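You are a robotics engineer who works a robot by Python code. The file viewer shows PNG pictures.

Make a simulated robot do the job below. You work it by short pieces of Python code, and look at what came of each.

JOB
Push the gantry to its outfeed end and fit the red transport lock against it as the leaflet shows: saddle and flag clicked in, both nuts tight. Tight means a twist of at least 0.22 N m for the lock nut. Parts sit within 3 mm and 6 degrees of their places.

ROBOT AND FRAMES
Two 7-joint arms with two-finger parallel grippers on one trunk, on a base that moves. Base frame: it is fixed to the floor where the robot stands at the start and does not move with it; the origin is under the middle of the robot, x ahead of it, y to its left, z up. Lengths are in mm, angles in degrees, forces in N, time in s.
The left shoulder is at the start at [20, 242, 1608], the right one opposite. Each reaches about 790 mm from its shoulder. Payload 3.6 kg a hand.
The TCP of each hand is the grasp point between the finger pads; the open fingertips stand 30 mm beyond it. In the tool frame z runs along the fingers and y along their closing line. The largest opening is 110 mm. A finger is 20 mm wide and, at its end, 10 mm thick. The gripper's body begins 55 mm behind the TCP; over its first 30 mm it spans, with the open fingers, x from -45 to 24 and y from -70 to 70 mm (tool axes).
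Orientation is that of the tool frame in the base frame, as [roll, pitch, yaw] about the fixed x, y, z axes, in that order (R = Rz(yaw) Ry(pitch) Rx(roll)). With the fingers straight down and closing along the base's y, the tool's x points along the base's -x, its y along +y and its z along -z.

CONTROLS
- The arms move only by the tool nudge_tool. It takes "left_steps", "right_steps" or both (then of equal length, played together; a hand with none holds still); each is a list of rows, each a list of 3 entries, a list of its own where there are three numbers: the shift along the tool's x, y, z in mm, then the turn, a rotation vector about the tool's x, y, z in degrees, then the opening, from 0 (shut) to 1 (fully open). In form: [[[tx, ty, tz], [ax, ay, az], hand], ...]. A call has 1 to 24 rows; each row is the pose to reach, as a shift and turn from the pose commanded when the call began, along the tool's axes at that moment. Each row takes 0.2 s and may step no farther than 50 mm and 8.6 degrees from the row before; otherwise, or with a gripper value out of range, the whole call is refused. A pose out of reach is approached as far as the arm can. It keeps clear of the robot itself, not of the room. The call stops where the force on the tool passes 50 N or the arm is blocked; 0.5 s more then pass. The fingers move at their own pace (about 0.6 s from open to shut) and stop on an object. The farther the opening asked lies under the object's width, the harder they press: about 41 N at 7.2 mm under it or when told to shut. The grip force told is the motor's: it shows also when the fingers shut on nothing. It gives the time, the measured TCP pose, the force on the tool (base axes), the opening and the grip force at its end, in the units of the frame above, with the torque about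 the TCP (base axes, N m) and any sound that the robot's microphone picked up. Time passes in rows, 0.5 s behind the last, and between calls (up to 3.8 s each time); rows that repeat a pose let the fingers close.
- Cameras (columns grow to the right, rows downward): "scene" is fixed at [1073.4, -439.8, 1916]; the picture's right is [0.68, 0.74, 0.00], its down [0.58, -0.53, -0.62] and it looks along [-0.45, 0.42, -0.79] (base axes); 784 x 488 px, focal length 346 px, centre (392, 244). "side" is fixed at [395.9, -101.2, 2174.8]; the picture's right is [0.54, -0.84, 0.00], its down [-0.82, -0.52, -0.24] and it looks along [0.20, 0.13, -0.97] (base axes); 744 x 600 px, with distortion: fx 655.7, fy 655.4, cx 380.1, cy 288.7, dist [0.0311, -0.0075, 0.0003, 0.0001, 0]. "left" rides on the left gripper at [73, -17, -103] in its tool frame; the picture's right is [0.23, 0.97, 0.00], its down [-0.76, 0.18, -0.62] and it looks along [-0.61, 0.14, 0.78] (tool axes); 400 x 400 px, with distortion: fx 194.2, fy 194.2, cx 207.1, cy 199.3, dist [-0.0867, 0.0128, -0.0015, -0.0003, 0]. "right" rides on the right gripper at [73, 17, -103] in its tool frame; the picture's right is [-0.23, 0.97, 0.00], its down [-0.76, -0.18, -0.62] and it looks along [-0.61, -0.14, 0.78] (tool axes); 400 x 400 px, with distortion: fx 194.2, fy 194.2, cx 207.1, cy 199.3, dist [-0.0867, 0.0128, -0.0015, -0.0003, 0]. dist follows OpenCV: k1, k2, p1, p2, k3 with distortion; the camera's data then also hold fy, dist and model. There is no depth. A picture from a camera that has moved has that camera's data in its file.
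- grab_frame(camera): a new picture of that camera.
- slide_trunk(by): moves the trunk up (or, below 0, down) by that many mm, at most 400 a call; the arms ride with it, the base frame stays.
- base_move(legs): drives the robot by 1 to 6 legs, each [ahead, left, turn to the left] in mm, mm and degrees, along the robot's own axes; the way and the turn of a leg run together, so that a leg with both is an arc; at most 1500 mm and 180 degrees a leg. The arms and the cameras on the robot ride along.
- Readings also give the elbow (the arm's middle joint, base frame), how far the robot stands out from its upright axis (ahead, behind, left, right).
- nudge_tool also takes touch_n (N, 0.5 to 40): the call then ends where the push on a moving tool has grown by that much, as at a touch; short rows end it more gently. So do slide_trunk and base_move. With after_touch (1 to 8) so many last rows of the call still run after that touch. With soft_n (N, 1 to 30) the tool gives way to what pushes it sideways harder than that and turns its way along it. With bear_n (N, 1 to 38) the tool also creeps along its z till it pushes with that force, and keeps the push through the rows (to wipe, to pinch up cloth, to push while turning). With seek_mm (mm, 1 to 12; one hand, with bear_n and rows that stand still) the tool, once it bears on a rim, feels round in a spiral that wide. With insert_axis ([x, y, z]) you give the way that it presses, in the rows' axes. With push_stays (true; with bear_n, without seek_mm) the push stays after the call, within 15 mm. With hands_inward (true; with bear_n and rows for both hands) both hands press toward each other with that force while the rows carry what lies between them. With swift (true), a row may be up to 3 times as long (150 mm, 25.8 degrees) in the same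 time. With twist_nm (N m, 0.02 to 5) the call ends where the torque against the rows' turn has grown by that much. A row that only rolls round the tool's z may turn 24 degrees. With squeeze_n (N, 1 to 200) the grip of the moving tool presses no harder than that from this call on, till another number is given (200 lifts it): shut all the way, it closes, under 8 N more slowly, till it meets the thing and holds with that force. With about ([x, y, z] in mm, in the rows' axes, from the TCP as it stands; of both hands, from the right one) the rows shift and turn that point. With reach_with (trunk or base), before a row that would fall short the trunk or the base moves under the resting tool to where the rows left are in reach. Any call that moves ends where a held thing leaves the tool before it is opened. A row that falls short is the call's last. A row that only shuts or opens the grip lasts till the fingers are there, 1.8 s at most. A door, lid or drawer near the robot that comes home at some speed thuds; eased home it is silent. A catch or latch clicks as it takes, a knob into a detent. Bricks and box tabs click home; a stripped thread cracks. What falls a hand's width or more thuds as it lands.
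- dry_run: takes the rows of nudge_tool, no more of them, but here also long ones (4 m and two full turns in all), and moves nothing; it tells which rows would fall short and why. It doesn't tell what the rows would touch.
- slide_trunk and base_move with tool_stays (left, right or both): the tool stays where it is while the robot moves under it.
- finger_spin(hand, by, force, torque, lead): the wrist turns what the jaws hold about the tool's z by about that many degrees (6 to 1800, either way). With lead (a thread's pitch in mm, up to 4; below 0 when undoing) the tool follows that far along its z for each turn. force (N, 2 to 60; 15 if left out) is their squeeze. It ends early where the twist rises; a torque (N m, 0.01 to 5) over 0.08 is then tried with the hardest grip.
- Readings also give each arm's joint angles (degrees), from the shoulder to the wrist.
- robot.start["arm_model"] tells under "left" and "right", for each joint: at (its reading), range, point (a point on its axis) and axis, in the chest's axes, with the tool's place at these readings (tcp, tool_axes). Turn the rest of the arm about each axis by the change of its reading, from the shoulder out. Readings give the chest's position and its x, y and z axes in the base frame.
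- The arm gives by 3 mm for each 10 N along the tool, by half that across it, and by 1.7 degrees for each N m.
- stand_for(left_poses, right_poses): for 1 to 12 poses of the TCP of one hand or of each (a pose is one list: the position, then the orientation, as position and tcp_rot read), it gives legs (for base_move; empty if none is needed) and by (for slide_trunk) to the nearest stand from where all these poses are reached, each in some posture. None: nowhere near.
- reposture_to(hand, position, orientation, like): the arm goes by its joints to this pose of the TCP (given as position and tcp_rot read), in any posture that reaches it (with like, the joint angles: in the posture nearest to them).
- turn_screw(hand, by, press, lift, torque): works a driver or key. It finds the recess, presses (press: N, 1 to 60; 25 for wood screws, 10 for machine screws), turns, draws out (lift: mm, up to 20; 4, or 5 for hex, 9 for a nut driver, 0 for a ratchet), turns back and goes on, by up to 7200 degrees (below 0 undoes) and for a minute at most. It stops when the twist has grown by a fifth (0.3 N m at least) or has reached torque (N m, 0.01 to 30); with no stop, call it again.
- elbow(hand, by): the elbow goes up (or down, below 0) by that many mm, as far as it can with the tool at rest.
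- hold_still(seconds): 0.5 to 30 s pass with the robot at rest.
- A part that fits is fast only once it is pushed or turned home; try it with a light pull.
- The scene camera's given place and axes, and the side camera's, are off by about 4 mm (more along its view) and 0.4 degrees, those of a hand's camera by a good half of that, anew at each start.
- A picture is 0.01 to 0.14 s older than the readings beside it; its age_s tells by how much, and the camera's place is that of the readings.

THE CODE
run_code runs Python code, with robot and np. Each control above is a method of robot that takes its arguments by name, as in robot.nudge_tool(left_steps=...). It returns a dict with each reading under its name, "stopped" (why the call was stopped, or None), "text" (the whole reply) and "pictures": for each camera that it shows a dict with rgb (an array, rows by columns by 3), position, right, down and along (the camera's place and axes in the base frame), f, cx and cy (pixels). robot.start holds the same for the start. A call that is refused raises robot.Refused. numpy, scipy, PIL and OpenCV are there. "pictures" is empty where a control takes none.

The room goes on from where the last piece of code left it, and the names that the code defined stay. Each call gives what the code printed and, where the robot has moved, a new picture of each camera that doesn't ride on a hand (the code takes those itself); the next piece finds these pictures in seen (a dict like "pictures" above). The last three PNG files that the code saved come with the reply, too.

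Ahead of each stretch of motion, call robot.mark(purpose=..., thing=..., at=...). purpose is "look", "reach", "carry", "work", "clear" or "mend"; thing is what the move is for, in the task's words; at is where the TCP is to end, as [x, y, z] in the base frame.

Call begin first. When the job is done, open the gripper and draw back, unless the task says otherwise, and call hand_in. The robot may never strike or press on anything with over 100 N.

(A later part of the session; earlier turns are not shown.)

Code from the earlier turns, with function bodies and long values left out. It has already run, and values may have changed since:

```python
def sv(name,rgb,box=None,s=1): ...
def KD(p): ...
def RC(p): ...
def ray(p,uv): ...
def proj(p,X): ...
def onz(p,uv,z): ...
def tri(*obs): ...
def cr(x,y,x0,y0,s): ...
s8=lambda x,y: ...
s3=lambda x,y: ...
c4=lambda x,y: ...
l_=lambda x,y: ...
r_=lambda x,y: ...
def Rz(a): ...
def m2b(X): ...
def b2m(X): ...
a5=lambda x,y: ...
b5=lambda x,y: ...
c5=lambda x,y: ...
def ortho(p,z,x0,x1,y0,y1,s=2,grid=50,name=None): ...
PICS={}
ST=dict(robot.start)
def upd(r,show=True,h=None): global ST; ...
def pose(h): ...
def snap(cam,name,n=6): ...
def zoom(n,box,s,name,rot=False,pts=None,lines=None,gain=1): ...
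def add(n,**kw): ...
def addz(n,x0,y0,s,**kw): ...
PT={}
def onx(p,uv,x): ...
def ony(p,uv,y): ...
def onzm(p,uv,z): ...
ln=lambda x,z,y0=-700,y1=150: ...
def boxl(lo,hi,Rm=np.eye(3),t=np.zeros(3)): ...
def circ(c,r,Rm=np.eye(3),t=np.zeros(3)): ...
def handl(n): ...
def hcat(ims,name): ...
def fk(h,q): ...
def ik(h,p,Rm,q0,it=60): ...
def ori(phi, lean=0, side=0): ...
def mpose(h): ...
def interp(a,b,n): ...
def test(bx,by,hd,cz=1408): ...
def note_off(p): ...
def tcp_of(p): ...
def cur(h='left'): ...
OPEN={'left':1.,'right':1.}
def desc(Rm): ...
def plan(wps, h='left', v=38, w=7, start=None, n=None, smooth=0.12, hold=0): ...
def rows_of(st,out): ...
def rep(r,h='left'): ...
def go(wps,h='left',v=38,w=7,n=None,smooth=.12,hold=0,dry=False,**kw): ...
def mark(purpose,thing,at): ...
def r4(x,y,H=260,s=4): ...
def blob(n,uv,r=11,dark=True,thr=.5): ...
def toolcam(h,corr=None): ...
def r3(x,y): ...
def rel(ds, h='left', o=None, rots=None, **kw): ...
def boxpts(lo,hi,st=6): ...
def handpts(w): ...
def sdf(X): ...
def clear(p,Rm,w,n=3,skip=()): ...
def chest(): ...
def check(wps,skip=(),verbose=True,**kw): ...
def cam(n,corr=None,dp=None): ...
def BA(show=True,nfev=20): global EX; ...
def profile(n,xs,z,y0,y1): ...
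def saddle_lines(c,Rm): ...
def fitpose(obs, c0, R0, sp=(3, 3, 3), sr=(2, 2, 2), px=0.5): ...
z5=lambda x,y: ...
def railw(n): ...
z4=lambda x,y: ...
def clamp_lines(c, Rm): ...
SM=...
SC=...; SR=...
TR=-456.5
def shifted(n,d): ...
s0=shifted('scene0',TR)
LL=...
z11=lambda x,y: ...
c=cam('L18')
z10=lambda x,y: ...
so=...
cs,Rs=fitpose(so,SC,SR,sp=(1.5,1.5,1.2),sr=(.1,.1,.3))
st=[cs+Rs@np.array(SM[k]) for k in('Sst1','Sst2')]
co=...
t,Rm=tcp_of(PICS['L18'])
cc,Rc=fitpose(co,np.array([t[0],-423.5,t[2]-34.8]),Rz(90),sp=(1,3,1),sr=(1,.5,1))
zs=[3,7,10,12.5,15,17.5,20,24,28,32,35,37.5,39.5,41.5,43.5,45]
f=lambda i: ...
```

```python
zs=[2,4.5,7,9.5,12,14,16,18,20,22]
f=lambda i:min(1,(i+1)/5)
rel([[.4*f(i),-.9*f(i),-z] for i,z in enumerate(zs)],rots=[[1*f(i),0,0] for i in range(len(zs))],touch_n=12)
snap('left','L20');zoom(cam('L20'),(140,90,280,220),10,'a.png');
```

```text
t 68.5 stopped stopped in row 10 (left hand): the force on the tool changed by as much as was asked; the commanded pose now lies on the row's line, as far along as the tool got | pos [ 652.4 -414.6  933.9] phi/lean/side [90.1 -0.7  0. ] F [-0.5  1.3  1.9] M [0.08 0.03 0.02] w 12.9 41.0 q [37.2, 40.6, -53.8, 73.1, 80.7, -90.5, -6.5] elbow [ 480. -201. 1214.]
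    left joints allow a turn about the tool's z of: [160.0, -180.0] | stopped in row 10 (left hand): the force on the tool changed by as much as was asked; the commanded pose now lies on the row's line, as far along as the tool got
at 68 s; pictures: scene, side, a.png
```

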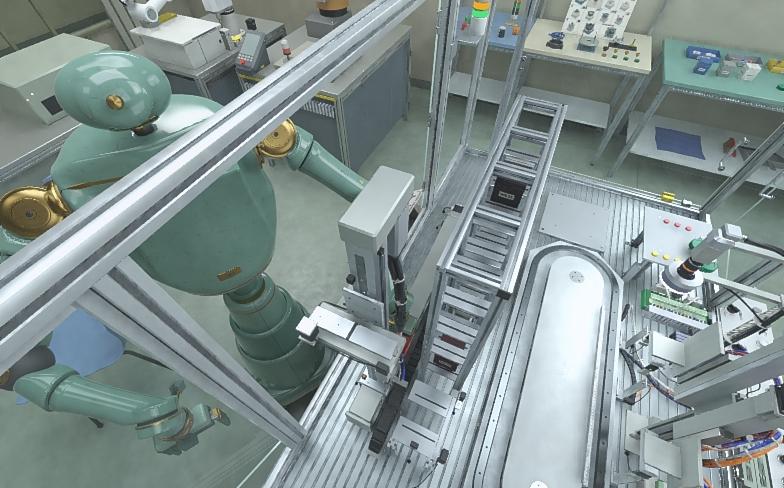

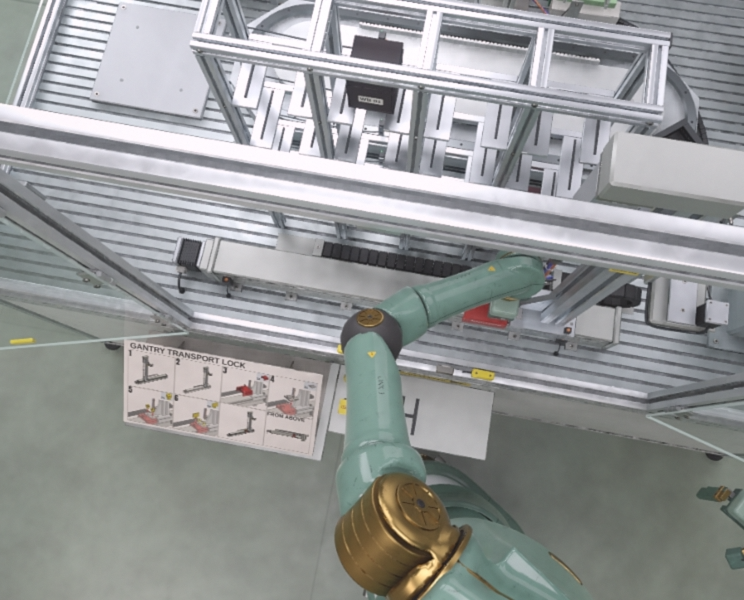

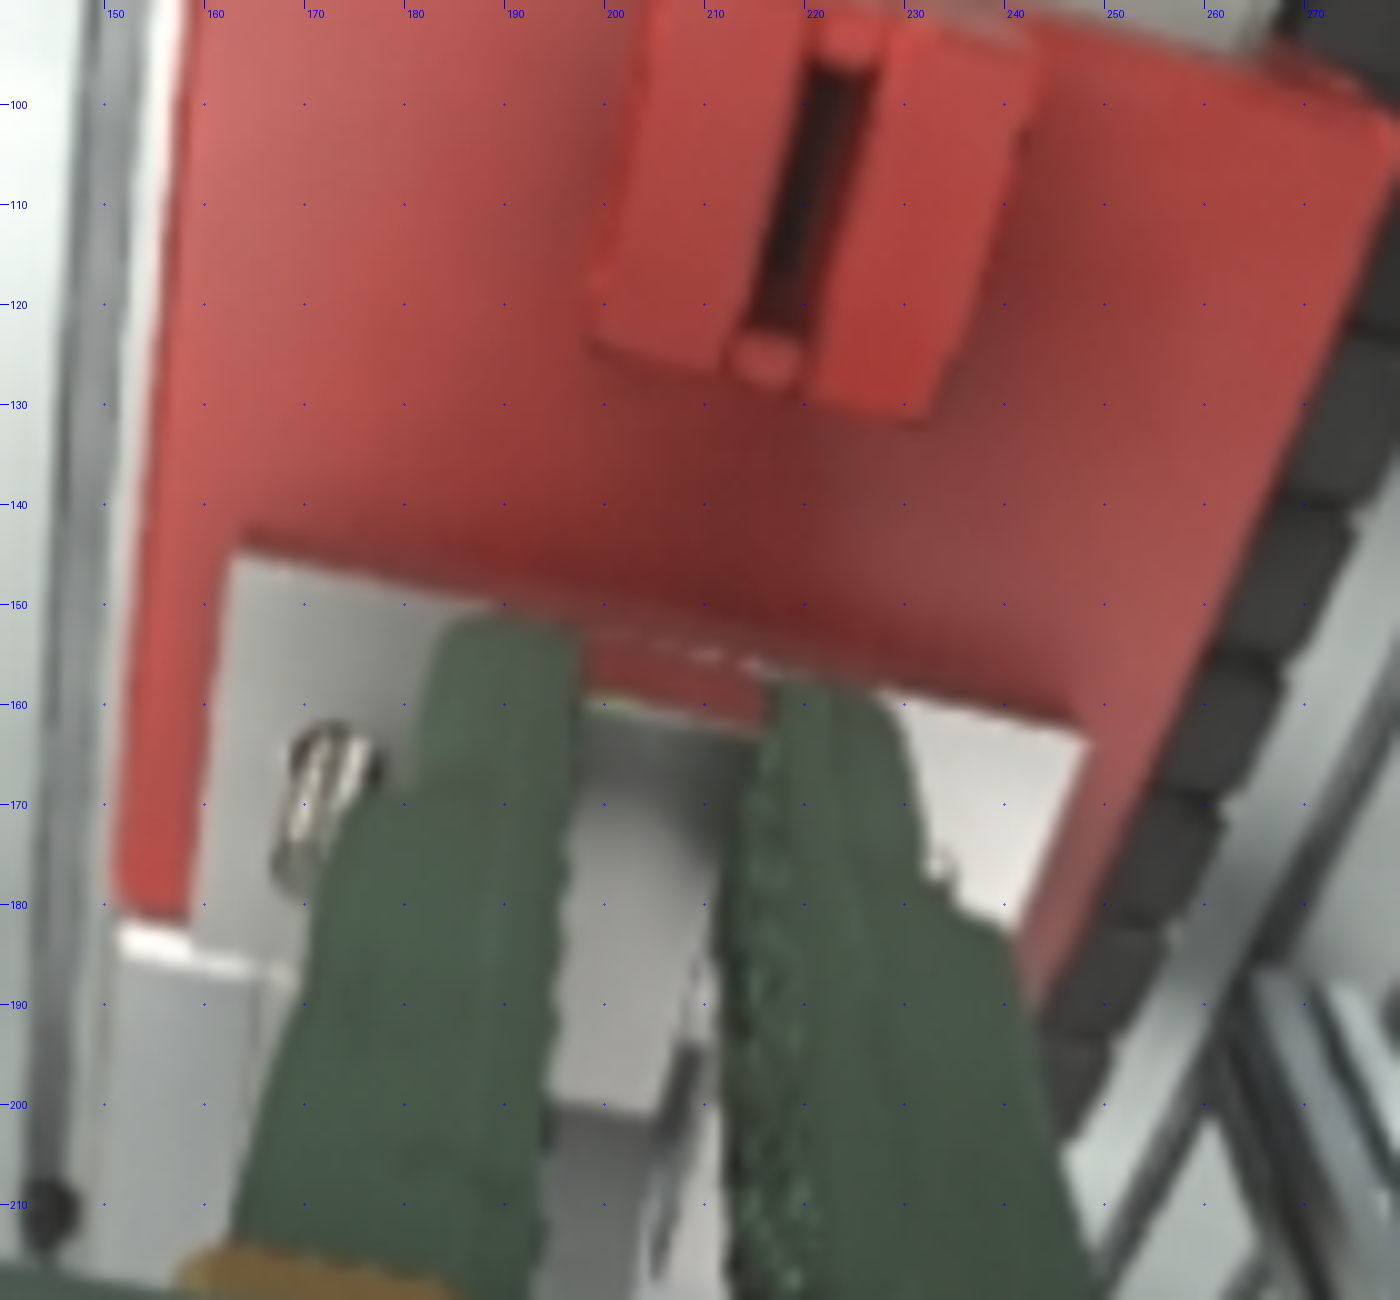

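```python
def nut_lines(c,Rm=np.eye(3),R1=12.5,h1=14,R2=8,h2=25):
    return circ([0,0,0],R1,Rm,c)+circ([0,0,-h1],R1,Rm,c)+circ([0,0,-h2],R2,Rm,c)+circ([0,0,0],3,Rm,c)
L=nut_lines(PT['nut1'])+nut_lines(PT['nut2'])
hcat([zoom(cam('L9'),(10,45,90,95),12,None,lines=L,gain=1.3),zoom(cam('R1'),(320,98,380,148),12,None,lines=L)],'a.png')
_sdf=sdf
def sdf(X):
    o=_sdf(X); o['sleeve']=(np.linalg.norm(np.c_[X[:,:2]-[688,-479],np.maximum(1110-X[:,2],0)],axis=1)-19).min(); return o
for k in ['nut1','nut2']:
    for phi,lean in [(180,20),(180,24),(195,22),(200,24),(205,22),(210,24),(210,28)]:
        Ra=ori(phi,lean); pa=PT[k]+[0,0,-4]-24.5*Ra[:,2]
        print(k,phi,lean,clear(pa,Ra,40,3,skip=[('fing','tray'),('fing','shelf')]))
```

```text
nut1 180 20 [(-7.0, 'body', 'leaflet'), (13.0, 'fing', 'leaflet'), (16.7, 'motor', 'wall')]
nut1 180 24 [(-7.0, 'body', 'leaflet'), (13.0, 'fing', 'leaflet'), (19.4, 'fing', 'wall')]
nut1 195 22 [(-3.2, 'body', 'leaflet'), (11.8, 'fing', 'wall'), (13.7, 'fing', 'leaflet')]
nut1 200 24 [(-0.2, 'body', 'leaflet'), (9.5, 'fing', 'wall'), (14.0, 'fing', 'leaflet')]
nut1 205 22 [(1.3, 'body', 'leaflet'), (7.4, 'fing', 'wall'), (13.4, 'motor', 'wall')]
nut1 210 24 [(5.5, 'body', 'leaflet'), (5.5, 'fing', 'wall'), (12.3, 'body', 'wall')]
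nut1 210 28 [(5.4, 'fing', 'wall'), (8.6, 'body', 'leaflet'), (15.8, 'fing', 'leaflet')]
nut2 180 20 [(11.2, 'motor', 'latch1'), (11.2, 'motor', 'wall'), (13.7, 'motor', 'sw1')]
nut2 180 24 [(13.9, 'fing', 'wall'), (17.7, 'motor', 'latch1'), (17.7, 'motor', 'wall')]
nut2 195 22 [(6.3, 'fing', 'wall'), (10.2, 'motor', 'latch1'), (10.2, 'motor', 'wall')]
nut2 200 24 [(4.0, 'fing', 'wall'), (12.0, 'motor', 'latch1'), (12.0, 'motor', 'wall')]
nut2 205 22 [(1.9, 'fing', 'wall'), (7.9, 'motor', 'latch1'), (7.9, 'motor', 'wall')]
nut2 210 24 [(-0.1, 'fing', 'wall'), (6.8, 'body', 'wall'), (8.8, 'body', 'latch1')]
nut2 210 28 [(-0.1, 'fing', 'wall'), (11.8, 'body', 'wall'), (14.5, 'body', 'latch1')]
at 68 s; pictures: a.png
```

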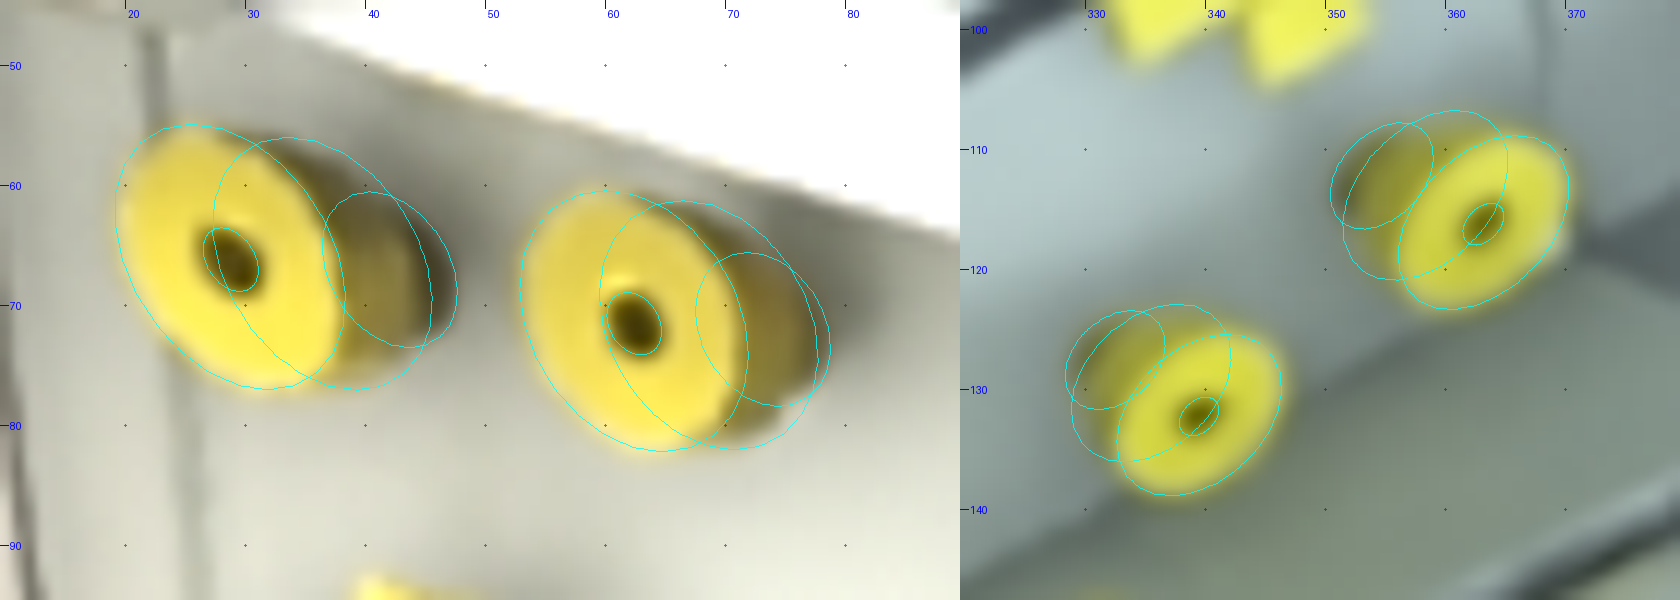

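```python
LEAN=21
Ra=ori(180,LEAN); pa=PT['nut2']+[0,0,-5]-24*Ra[:,2]; print(pa,clear(pa,Ra,38,3,skip=[('fing','tray'),('fing','shelf')]))
p0,R0=cur()
W=[(p0+[0,0,22],R0,.16),(p0+[-25,25,50],ori(100,6),.16),([470,-230,915],ori(172,19),.35),(pa+[-30,-3,110],Ra,.35),(pa-25*Ra[:,2],Ra,.35)]
check(W,v=32)
```

```text
[ 465.11 -191.26  743.17] [(12.7, 'motor', 'latch1'), (12.7, 'motor', 'wall'), (13.8, 'fing', 'wall')]
[ 652. -415.  946.] [90. -1.  0.] 0.09 [ 38.  42. -54.  76.  82. -93.  -4.] 0 [ 484. -196. 1217.] [(7.9, 'wrist', 'sleeve')]
[ 644. -406.  961.] [93.  2. -0.] 0.16 [ 36.  46. -52.  82.  84. -92.   0.] 0 [ 481. -173. 1224.] [(26.0, 'wrist', 'sleeve')]
[ 632. -395.  974.] [98.  4. -0.] 0.16 [ 32.  51. -51.  90.  85. -90.   6.] 0 [ 475. -146. 1233.] [(45.8, 'motor', 'cable')]
[ 618. -381.  978.] [104.   6.  -1.] 0.17 [ 28.  55. -49.  96.  83. -85.  12.] 0 [ 466. -122. 1241.] [(67.6, 'motor', 'cable')]
[ 604. -366.  974.] [110.   8.  -1.] 0.19 [ 24.  59. -48. 100.  79. -81.  19.] 0 [ 457. -103. 1247.] [(65.5, 'fing', 'rail')]
[ 590. -352.  968.] [117.   9.  -2.] 0.2 [ 19.  62. -48. 104.  75. -76.  27.] 0 [ 447.  -86. 1254.] [(60.2, 'fing', 'rail')]
[ 576. -338.  961.] [123.  10.  -2.] 0.22 [ 15.  64. -47. 107.  70. -72.  35.] 0 [ 439.  -72. 1260.] [(58.0, 'fing', 'rail')]
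[ 562. -323.  955.] [129.  11.  -2.] 0.24 [ 10.  67. -46. 110.  64. -68.  43.] 0 [ 430.  -60. 1267.] [(57.2, 'fing', 'rail')]
[ 548. -309.  949.] [136.  13.  -2.] 0.26 [  5.  68. -46. 113.  58. -65.  53.] 0 [ 422.  -49. 1274.] [(60.0, 'fing', 'rail')]
[ 534. -295.  943.] [142.  14.  -2.] 0.27 [  0.  70. -45. 115.  52. -62.  62.] 0 [ 415.  -40. 1280.] [(59.2, 'fing', 'latch2')]
[ 520. -281.  937.] [149.  15.  -2.] 0.29 [ -5.  71. -44. 116.  45. -60.  73.] 0 [ 408.  -32. 1285.] [(56.6, 'fing', 'latch2')]
[ 506. -266.  931.] [155.  16.  -2.] 0.31 [-10.  72. -43. 118.  38. -59.  83.] 0 [ 400.  -26. 1289.] [(47.4, 'fing', 'latch1')]
[ 492. -252.  925.] [162.  17.  -1.] 0.32 [-15.  72. -41. 118.  32. -59.  94.] 0 [ 393.  -20. 1291.] [(40.8, 'fing', 'latch1')]
[ 478. -238.  916.] [168.  18.  -1.] 0.34 [-20.  72. -40. 118.  26. -58. 103.] 0 [ 384.  -15. 1290.] [(35.2, 'fing', 'latch1')]
[ 464. -224.  902.] [173.  19.  -0.] 0.35 [-24.  70. -39. 117.  20. -58. 110.] 0 [ 371.  -12. 1283.] [(27.2, 'fing', 'latch1')]
[ 451. -211.  881.] [176.  20.  -0.] 0.35 [-27.  67. -39. 113.  14. -56. 115.] 0 [ 356.  -11. 1271.] [(29.2, 'fing', 'latch1')]
[ 443. -200.  857.] [179.  21.  -0.] 0.35 [-28.  62. -39. 108.  10. -54. 116.] 0 [ 341.  -14. 1255.] [(35.1, 'fing', 'wall')]
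[ 442. -194.  830.] [180.  21.  -0.] 0.35 [-26.  58. -40. 101.   7. -50. 115.] 0 [ 330.  -22. 1236.] [(36.7, 'fing', 'wall')]
[ 448. -192.  801.] [180.  21.   0.] 0.35 [-23.  54. -42.  93.   5. -46. 113.] 0 [ 324.  -36. 1216.] [(31.2, 'fing', 'wall')]
[ 453. -192.  778.] [180.  21.   0.] 0.35 [-19.  51. -43.  86.   3. -42. 110.] 0 [ 322.  -49. 1199.] [(24.4, 'motor', 'latch1')]
[ 456. -191.  767.] [180.  21.   0.] 0.35 [-18.  49. -44.  82.   2. -39. 109.] 0 [ 321.  -57. 1191.] [(21.6, 'motor', 'latch1')]
every row is in reach
at 68 s; pictures: scene, side
```

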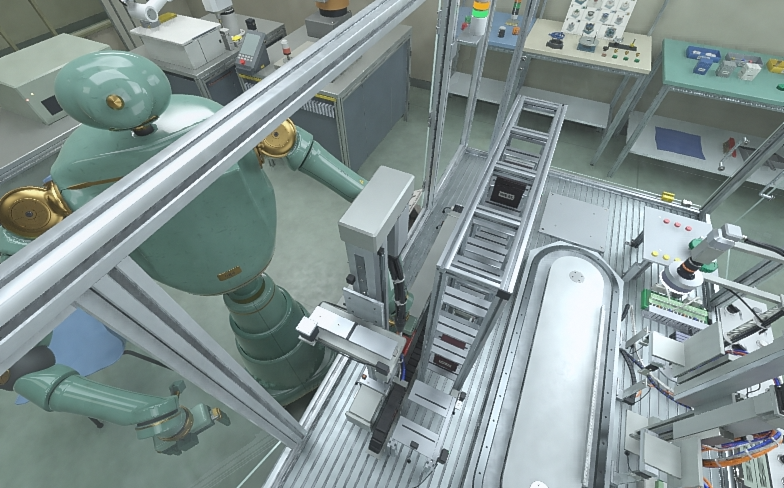

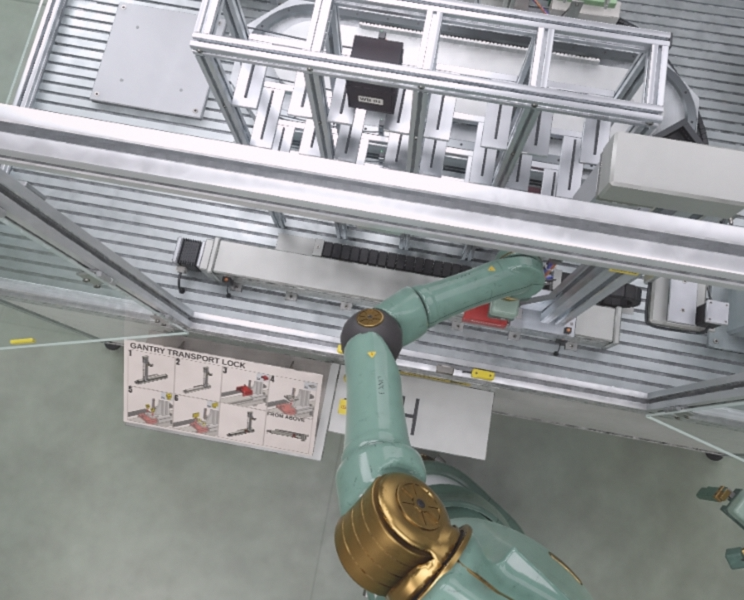

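```python
def play(out,st=None,**kw):
    r=robot.nudge_tool(left_steps=rows_of(st or cur(),out),**kw); OPEN['left']=out[-1][2]; return rep(r)
p0,R0=cur()
out=[(p0,R0,.165),(p0+[0,0,1],R0,.165),(p0+[0,.3,7],ori(90,0),.165),(p0+[0,1,19],ori(90,1.5),.165),(p0+[-4,6,33],ori(92,3.5),.165),(p0+[-12,14,43],ori(96,5),.165)]
mark('clear','clamp plate',out[-1][0])
play(out)
snap('left','L21')
mark('reach','lock nut',pa)
go([([560,-320,962],ori(130,11),.25)]+W[2:],v=32)
snap('left','L22');snap('side','S8')
L=nut_lines(PT['nut1'],h1=10)+nut_lines(PT['nut2'],h1=10)
zoom(cam('L22'),(130,60,310,220),7,'a.png',lines=L);zoom(cam('S8'),(440,260,585,350),10,'b.png');zoom(cam('L21'),(140,70,300,220),8,'c.png');
```

```text
t 70.4 stopped None | pos [ 640.1 -401.6  975.2] phi/lean/side [95.7  4.9 -0.1] F [ 0.5 -0.3  0.6] M [-0.01  0.01  0.01] w 17.9 0.0 q [33.8, 49.7, -50.4, 87.2, 85.3, -89.6, 2.3] elbow [ 479. -155. 1233.]
    left joints allow a turn about the tool's z of: [170.0, -170.0]
t 74.5 stopped None | pos [ 456.9 -192.3  767.5] phi/lean/side [180.   20.9   0.1] F [-0.5  0.4 -0.1] M [-0.    0.02 -0.01] w 36.8 0.1 q [-17.5, 49.0, -44.2, 82.6, 3.2, -39.8, 109.0] elbow [ 322.  -58. 1192.]
    left joints allow a turn about the tool's z of: [350.0, -170.0]
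at 74 s; pictures: scene, side, a.png, b.png, c.png
```

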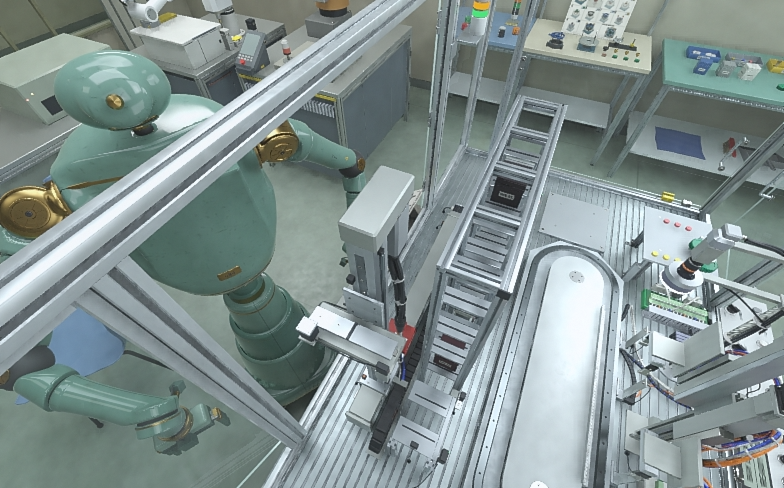

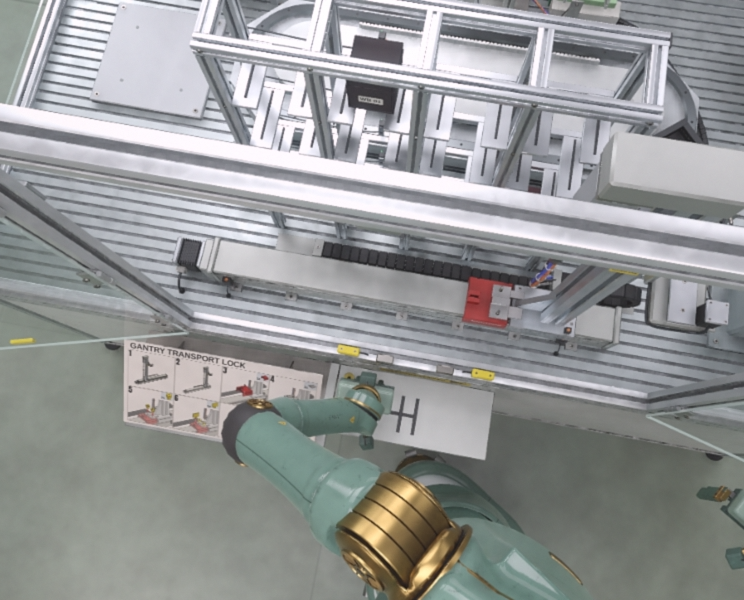

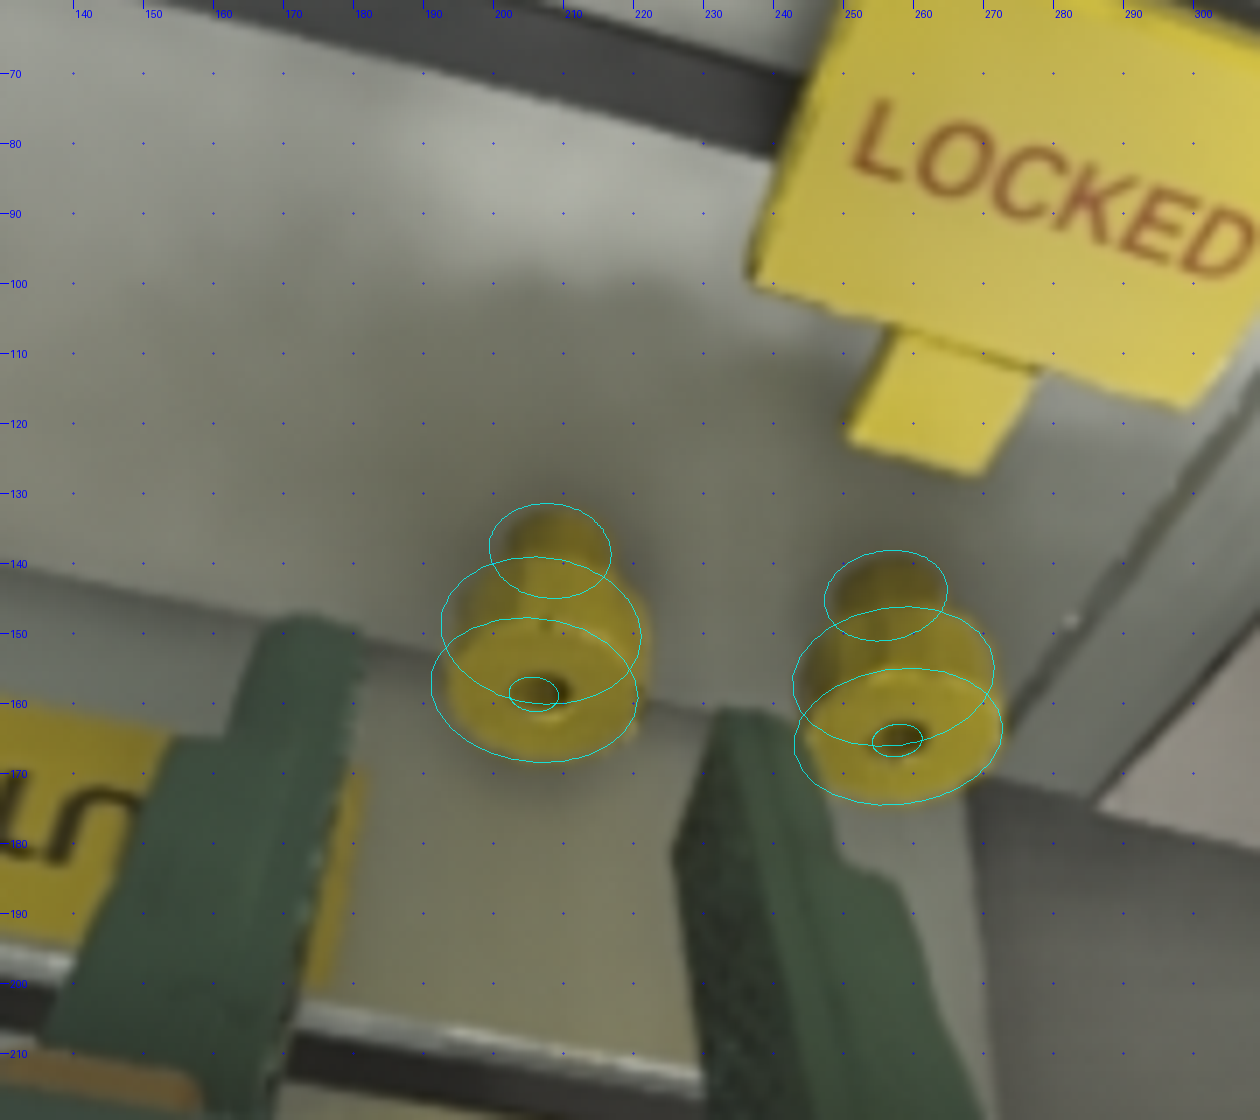

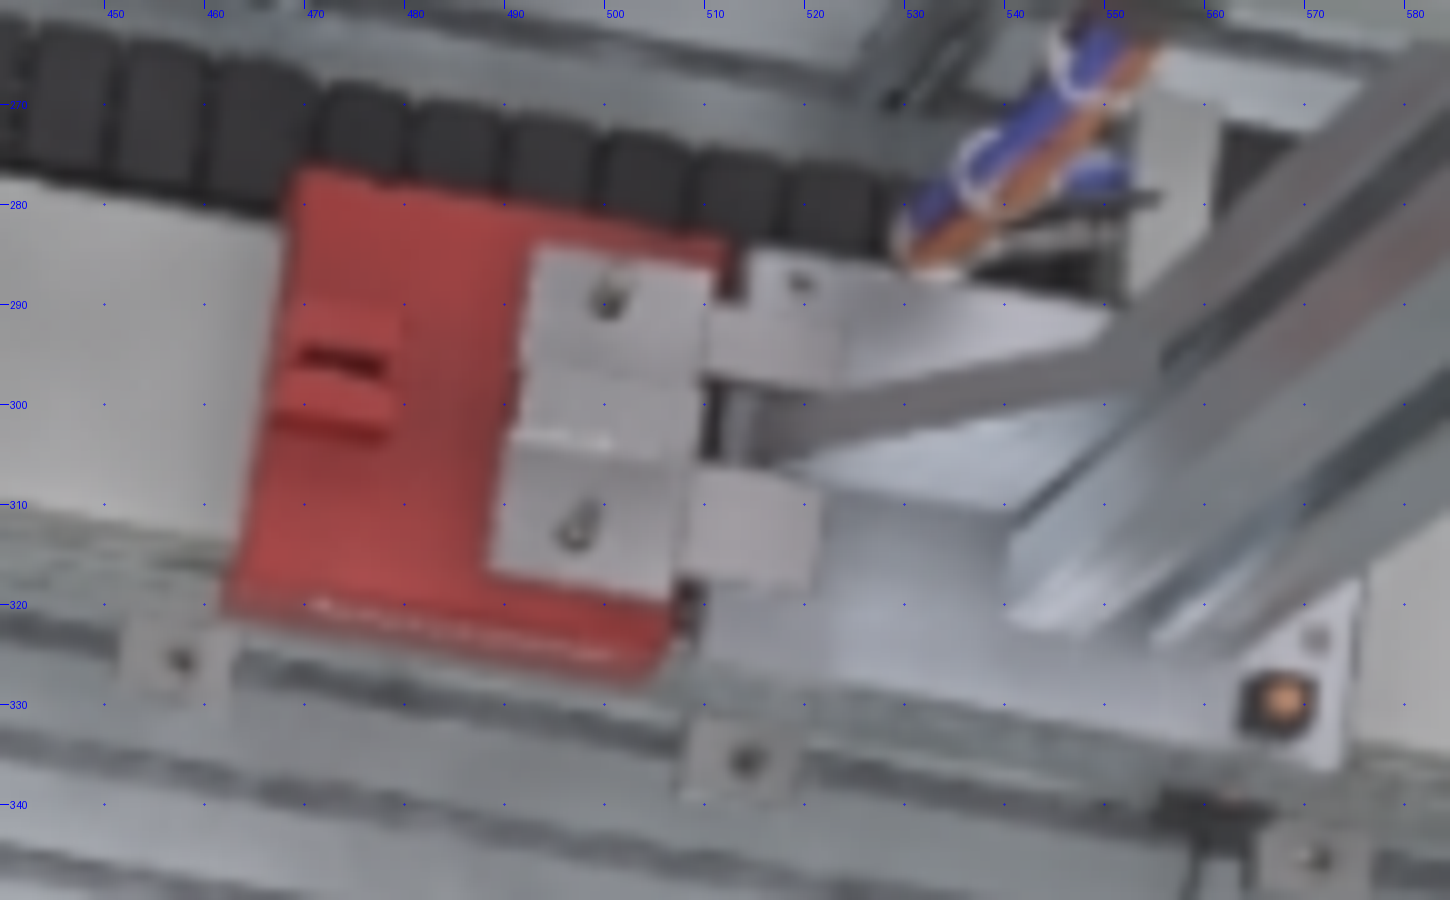

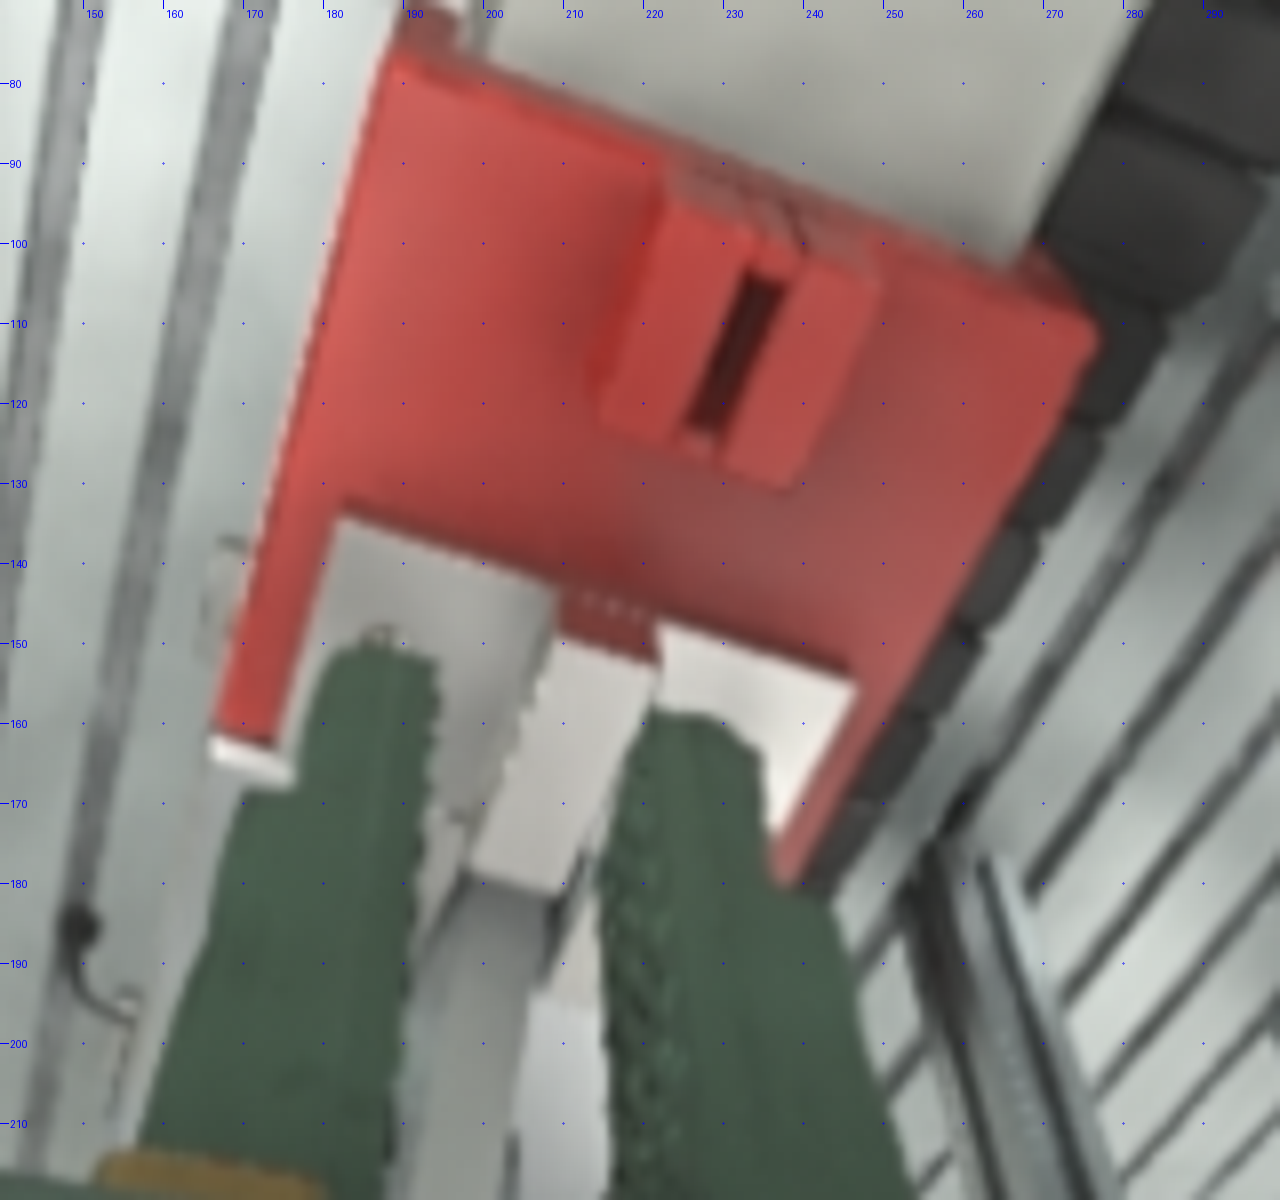

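```python
n2=onzm(cam('L22'),cr(546,693,130,60,7),PT['nut2'][2]); print(n2,PT['nut2'])
pa=n2+[0,0,-5]-24*Ra[:,2]
go([(pa,Ra,None)],n=5,touch_n=4)
snap('left','L23')
if ST['stopped'] is None:
    rel([[0,0,0]]*2,o=[.15,0],squeeze_n=30)
    snap('left','L24')
hcat([zoom(cam(n),(165,115,250,200),9,None,gain=1.4,lines=nut_lines(PT['nut2'],h1=10)) for n in('L23','L24')],'a.png')
STUD={'f':np.array([629.1,-422.3,917.8]),'r':np.array([677.0,-422.3,917.8])}
p0,R0=cur(); Rb=ori(165,LEAN); pb=STUD['f']+[0,0,20]-24*Rb[:,2]
W=[(p0+[-8,0,45],R0,0),(p0+[-22,-8,150],R0,0),([520,-300,965],ori(172,LEAN),0),(pb+[-8,8,26],Rb,0),(pb+[0,0,8],Rb,0)]
check(W,v=30)
```

```text
[ 472.99 -189.93  725.76] [ 473.71 -191.26  725.76]
t 76.0 stopped None | pos [ 464.6 -191.2  742.2] phi/lean/side [180.   21.1  -0.1] F [ 0.5 -1.   0.1] M [-0.02  0.03  0.01] w 36.8 0.1 q [-14.3, 44.7, -44.9, 73.4, 0.3, -34.3, 106.8] elbow [ 320.  -76. 1173.]
    left joints allow a turn about the tool's z of: [360.0, -170.0]
t 77.4 stopped None | pos [ 464.6 -190.6  742.6] phi/lean/side [180.   21.2  -0.1] F [-0.3  0.5  0.3] M [-0.   -0.03  0.02] w 23.5 24.8 q [-14.3, 44.8, -44.9, 73.5, 0.5, -34.5, 106.8] elbow [ 320.  -76. 1173.]
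    left_mean force: [-0.25, 0.1, 0.69] | right_mean force: [0.09, 0.06, 0.0] | left joints allow a turn about the tool's z of: [360.0, -170.0]
[ 463. -191.  754.] [180.  21.  -0.] 0.0 [-16.  47. -44.  77.   2. -37. 108.] 0 [ 320.  -66. 1182.] [(15.4, 'motor', 'latch1')]
[ 459. -191.  776.] [180.  21.  -0.] 0.0 [-19.  50. -43.  85.   4. -41. 109.] 0 [ 322.  -51. 1197.] [(19.2, 'motor', 'latch1')]
[ 455. -192.  804.] [180.  21.  -0.] 0.0 [-22.  54. -41.  93.   6. -46. 111.] 0 [ 326.  -35. 1217.] [(24.3, 'fing', 'wall')]
[ 451. -194.  833.] [180.  21.  -0.] 0.0 [-26.  58. -39. 101.   8. -50. 114.] 0 [ 332.  -22. 1237.] [(28.2, 'fing', 'latch1')]
[ 447. -196.  860.] [180.  21.  -0.] 0.0 [-29.  63. -37. 108.  10. -54. 117.] 0 [ 339.  -12. 1257.] [(31.7, 'fing', 'latch1')]
[ 449. -203.  885.] [180.  21.  -0.] 0.0 [-30.  66. -36. 114.  13. -58. 118.] 0 [ 349.   -7. 1273.] [(31.3, 'fing', 'latch1')]
[ 457. -217.  904.] [179.  21.  -0.] 0.0 [-29.  68. -35. 118.  17. -61. 117.] 0 [ 359.   -7. 1281.] [(34.9, 'fing', 'latch1')]
[ 471. -235.  919.] [177.  21.  -0.] 0.0 [-25.  69. -35. 120.  22. -65. 114.] 0 [ 367.  -11. 1280.] [(41.9, 'fing', 'latch1')]
[ 486. -255.  933.] [176.  21.  -0.] 0.0 [-21.  68. -35. 122.  28. -68. 111.] 0 [ 374.  -17. 1276.] [(50.3, 'fing', 'latch1')]
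[ 501. -275.  947.] [174.  21.  -0.] 0.0 [-17.  67. -35. 123.  34. -72. 107.] 0 [ 381.  -23. 1271.] [(67.7, 'fing', 'latch1')]
[ 516. -295.  959.] [172.  21.  -0.] 0.0 [-12.  66. -35. 123.  39. -76. 103.] 0 [ 388.  -32. 1261.] [(76.9, 'fing', 'latch2')]
[ 533. -316.  967.] [171.  21.  -0.] 0.0 [ -6.  63. -35. 122.  43. -79. 100.] 0 [ 394.  -45. 1248.] [(84.8, 'fing', 'latch2')]
[ 551. -337.  972.] [170.  21.   0.] 0.0 [ -1.  60. -36. 119.  47. -83.  96.] 0 [ 400.  -61. 1233.] [(83.0, 'fing', 'rail')]
[ 569. -359.  976.] [168.  21.   0.] 0.0 [  5.  56. -37. 116.  50. -86.  93.] 0 [ 408.  -79. 1220.] [(78.7, 'fing', 'rail')]
[ 587. -381.  980.] [167.  21.   0.] 0.0 [ 10.  52. -38. 112.  53. -88.  89.] 0 [ 417. -100. 1208.] [(75.9, 'fing', 'rail')]
[ 604. -401.  980.] [166.  21.   0.] 0.0 [ 14.  49. -38. 108.  54. -89.  86.] 0 [ 425. -120. 1199.] [(63.5, 'body', 'col')]
[ 616. -416.  978.] [165.  21.   0.] 0.0 [ 17.  46. -39. 104.  54. -89.  84.] 0 [ 431. -137. 1192.] [(44.4, 'body', 'col')]
[ 621. -420.  968.] [165.  21.  -0.] 0.0 [ 18.  45. -40. 101.  53. -88.  82.] 0 [ 431. -144. 1188.] [(38.5, 'body', 'col')]
every row is in reach
at 77 s; pictures: scene, side, a.png
```

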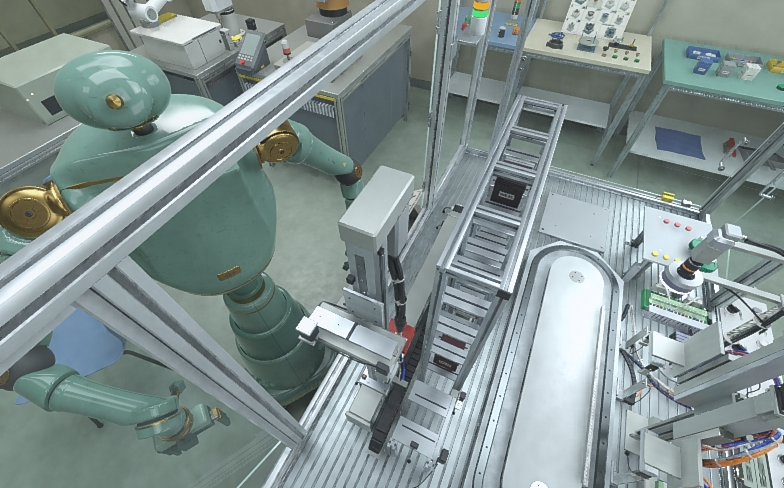

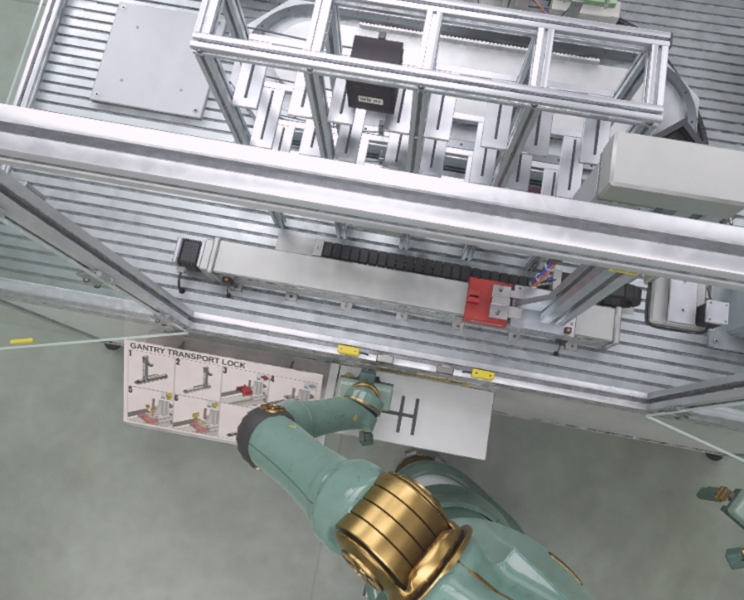

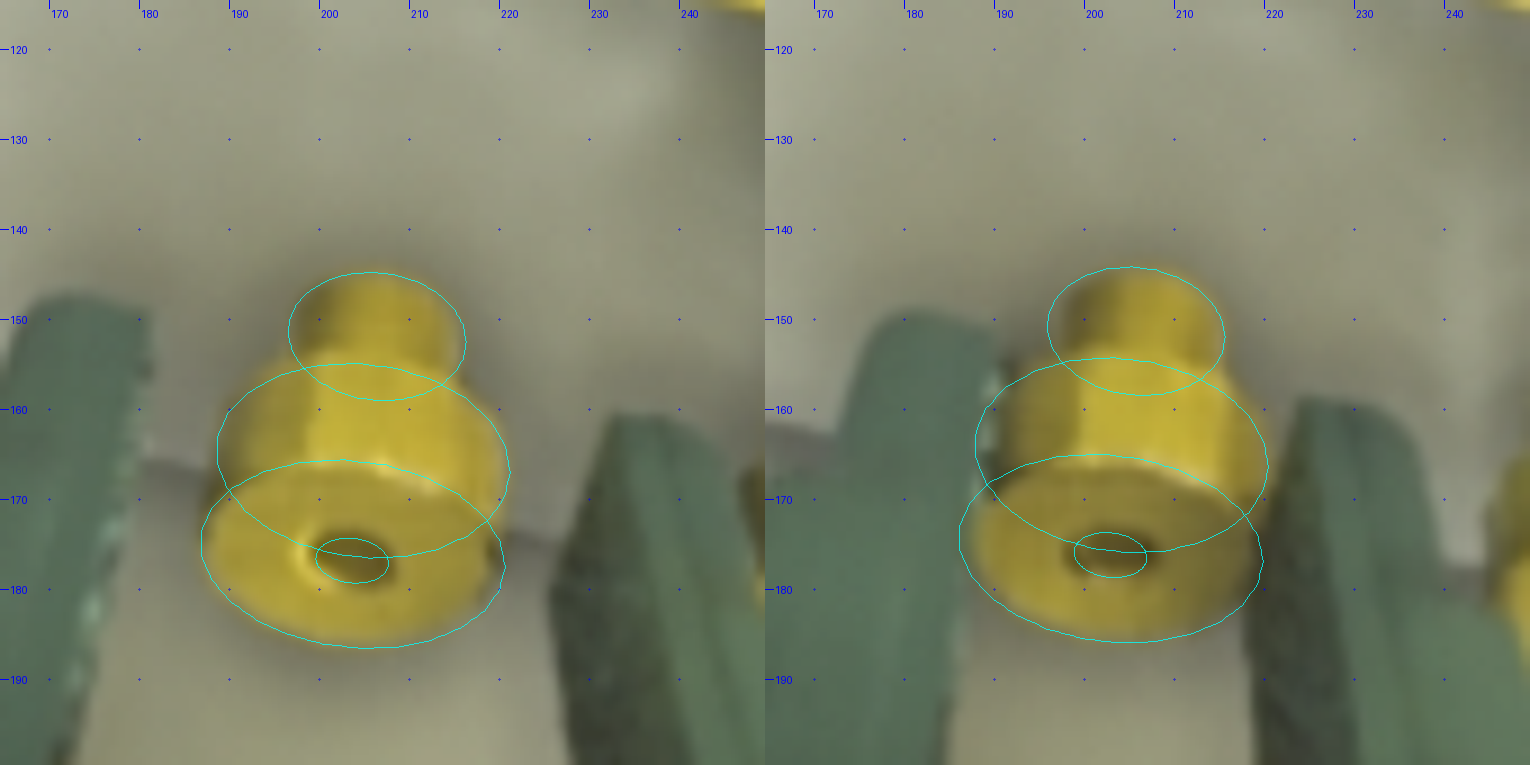

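```python
mark('carry','lock nut',pb)
go(W,v=30)
snap('left','L25')
t,Rm=tcp_of(PICS['L24']); NINH=Rm.T@(np.array([473.7,-190.7,725.8])-t); NR=Rm.T; print(NINH)
t,Rm=tcp_of(PICS['L25']); nt=t+Rm@NINH; print(nt,(Rm@NR)[:,2])
CLP=np.array([653.1,-422.3,899.3])
zoom(cam('L25'),(140,90,290,220),9,'a.png',lines=nut_lines(nt,Rm@NR,12,12,7.3,25)+saddle_lines(SC,SR)[-4:]+saddle_lines(SC,SR)[:2]+clamp_lines(CLP,Rz(90))[1:2]);zoom(cam('L25'),(140,90,300,230),9,'b.png');
```

```text
t 81.5 stopped None | pos [ 620.9 -420.2  969.4] phi/lean/side [164.9  20.8   0.2] F [-0.  -0.5  0. ] M [-0.01 -0.01  0.02] w 23.5 24.2 q [17.8, 45.0, -39.8, 101.6, 53.2, -87.3, 82.0] elbow [ 433. -144. 1191.]
    left joints allow a turn about the tool's z of: [280.0, -140.0]
[-2.37 -0.2  18.96]
[ 629.48 -422.82  952.49] [0.01 0.   1.  ]
at 81 s; pictures: scene, side, a.png, b.png
```

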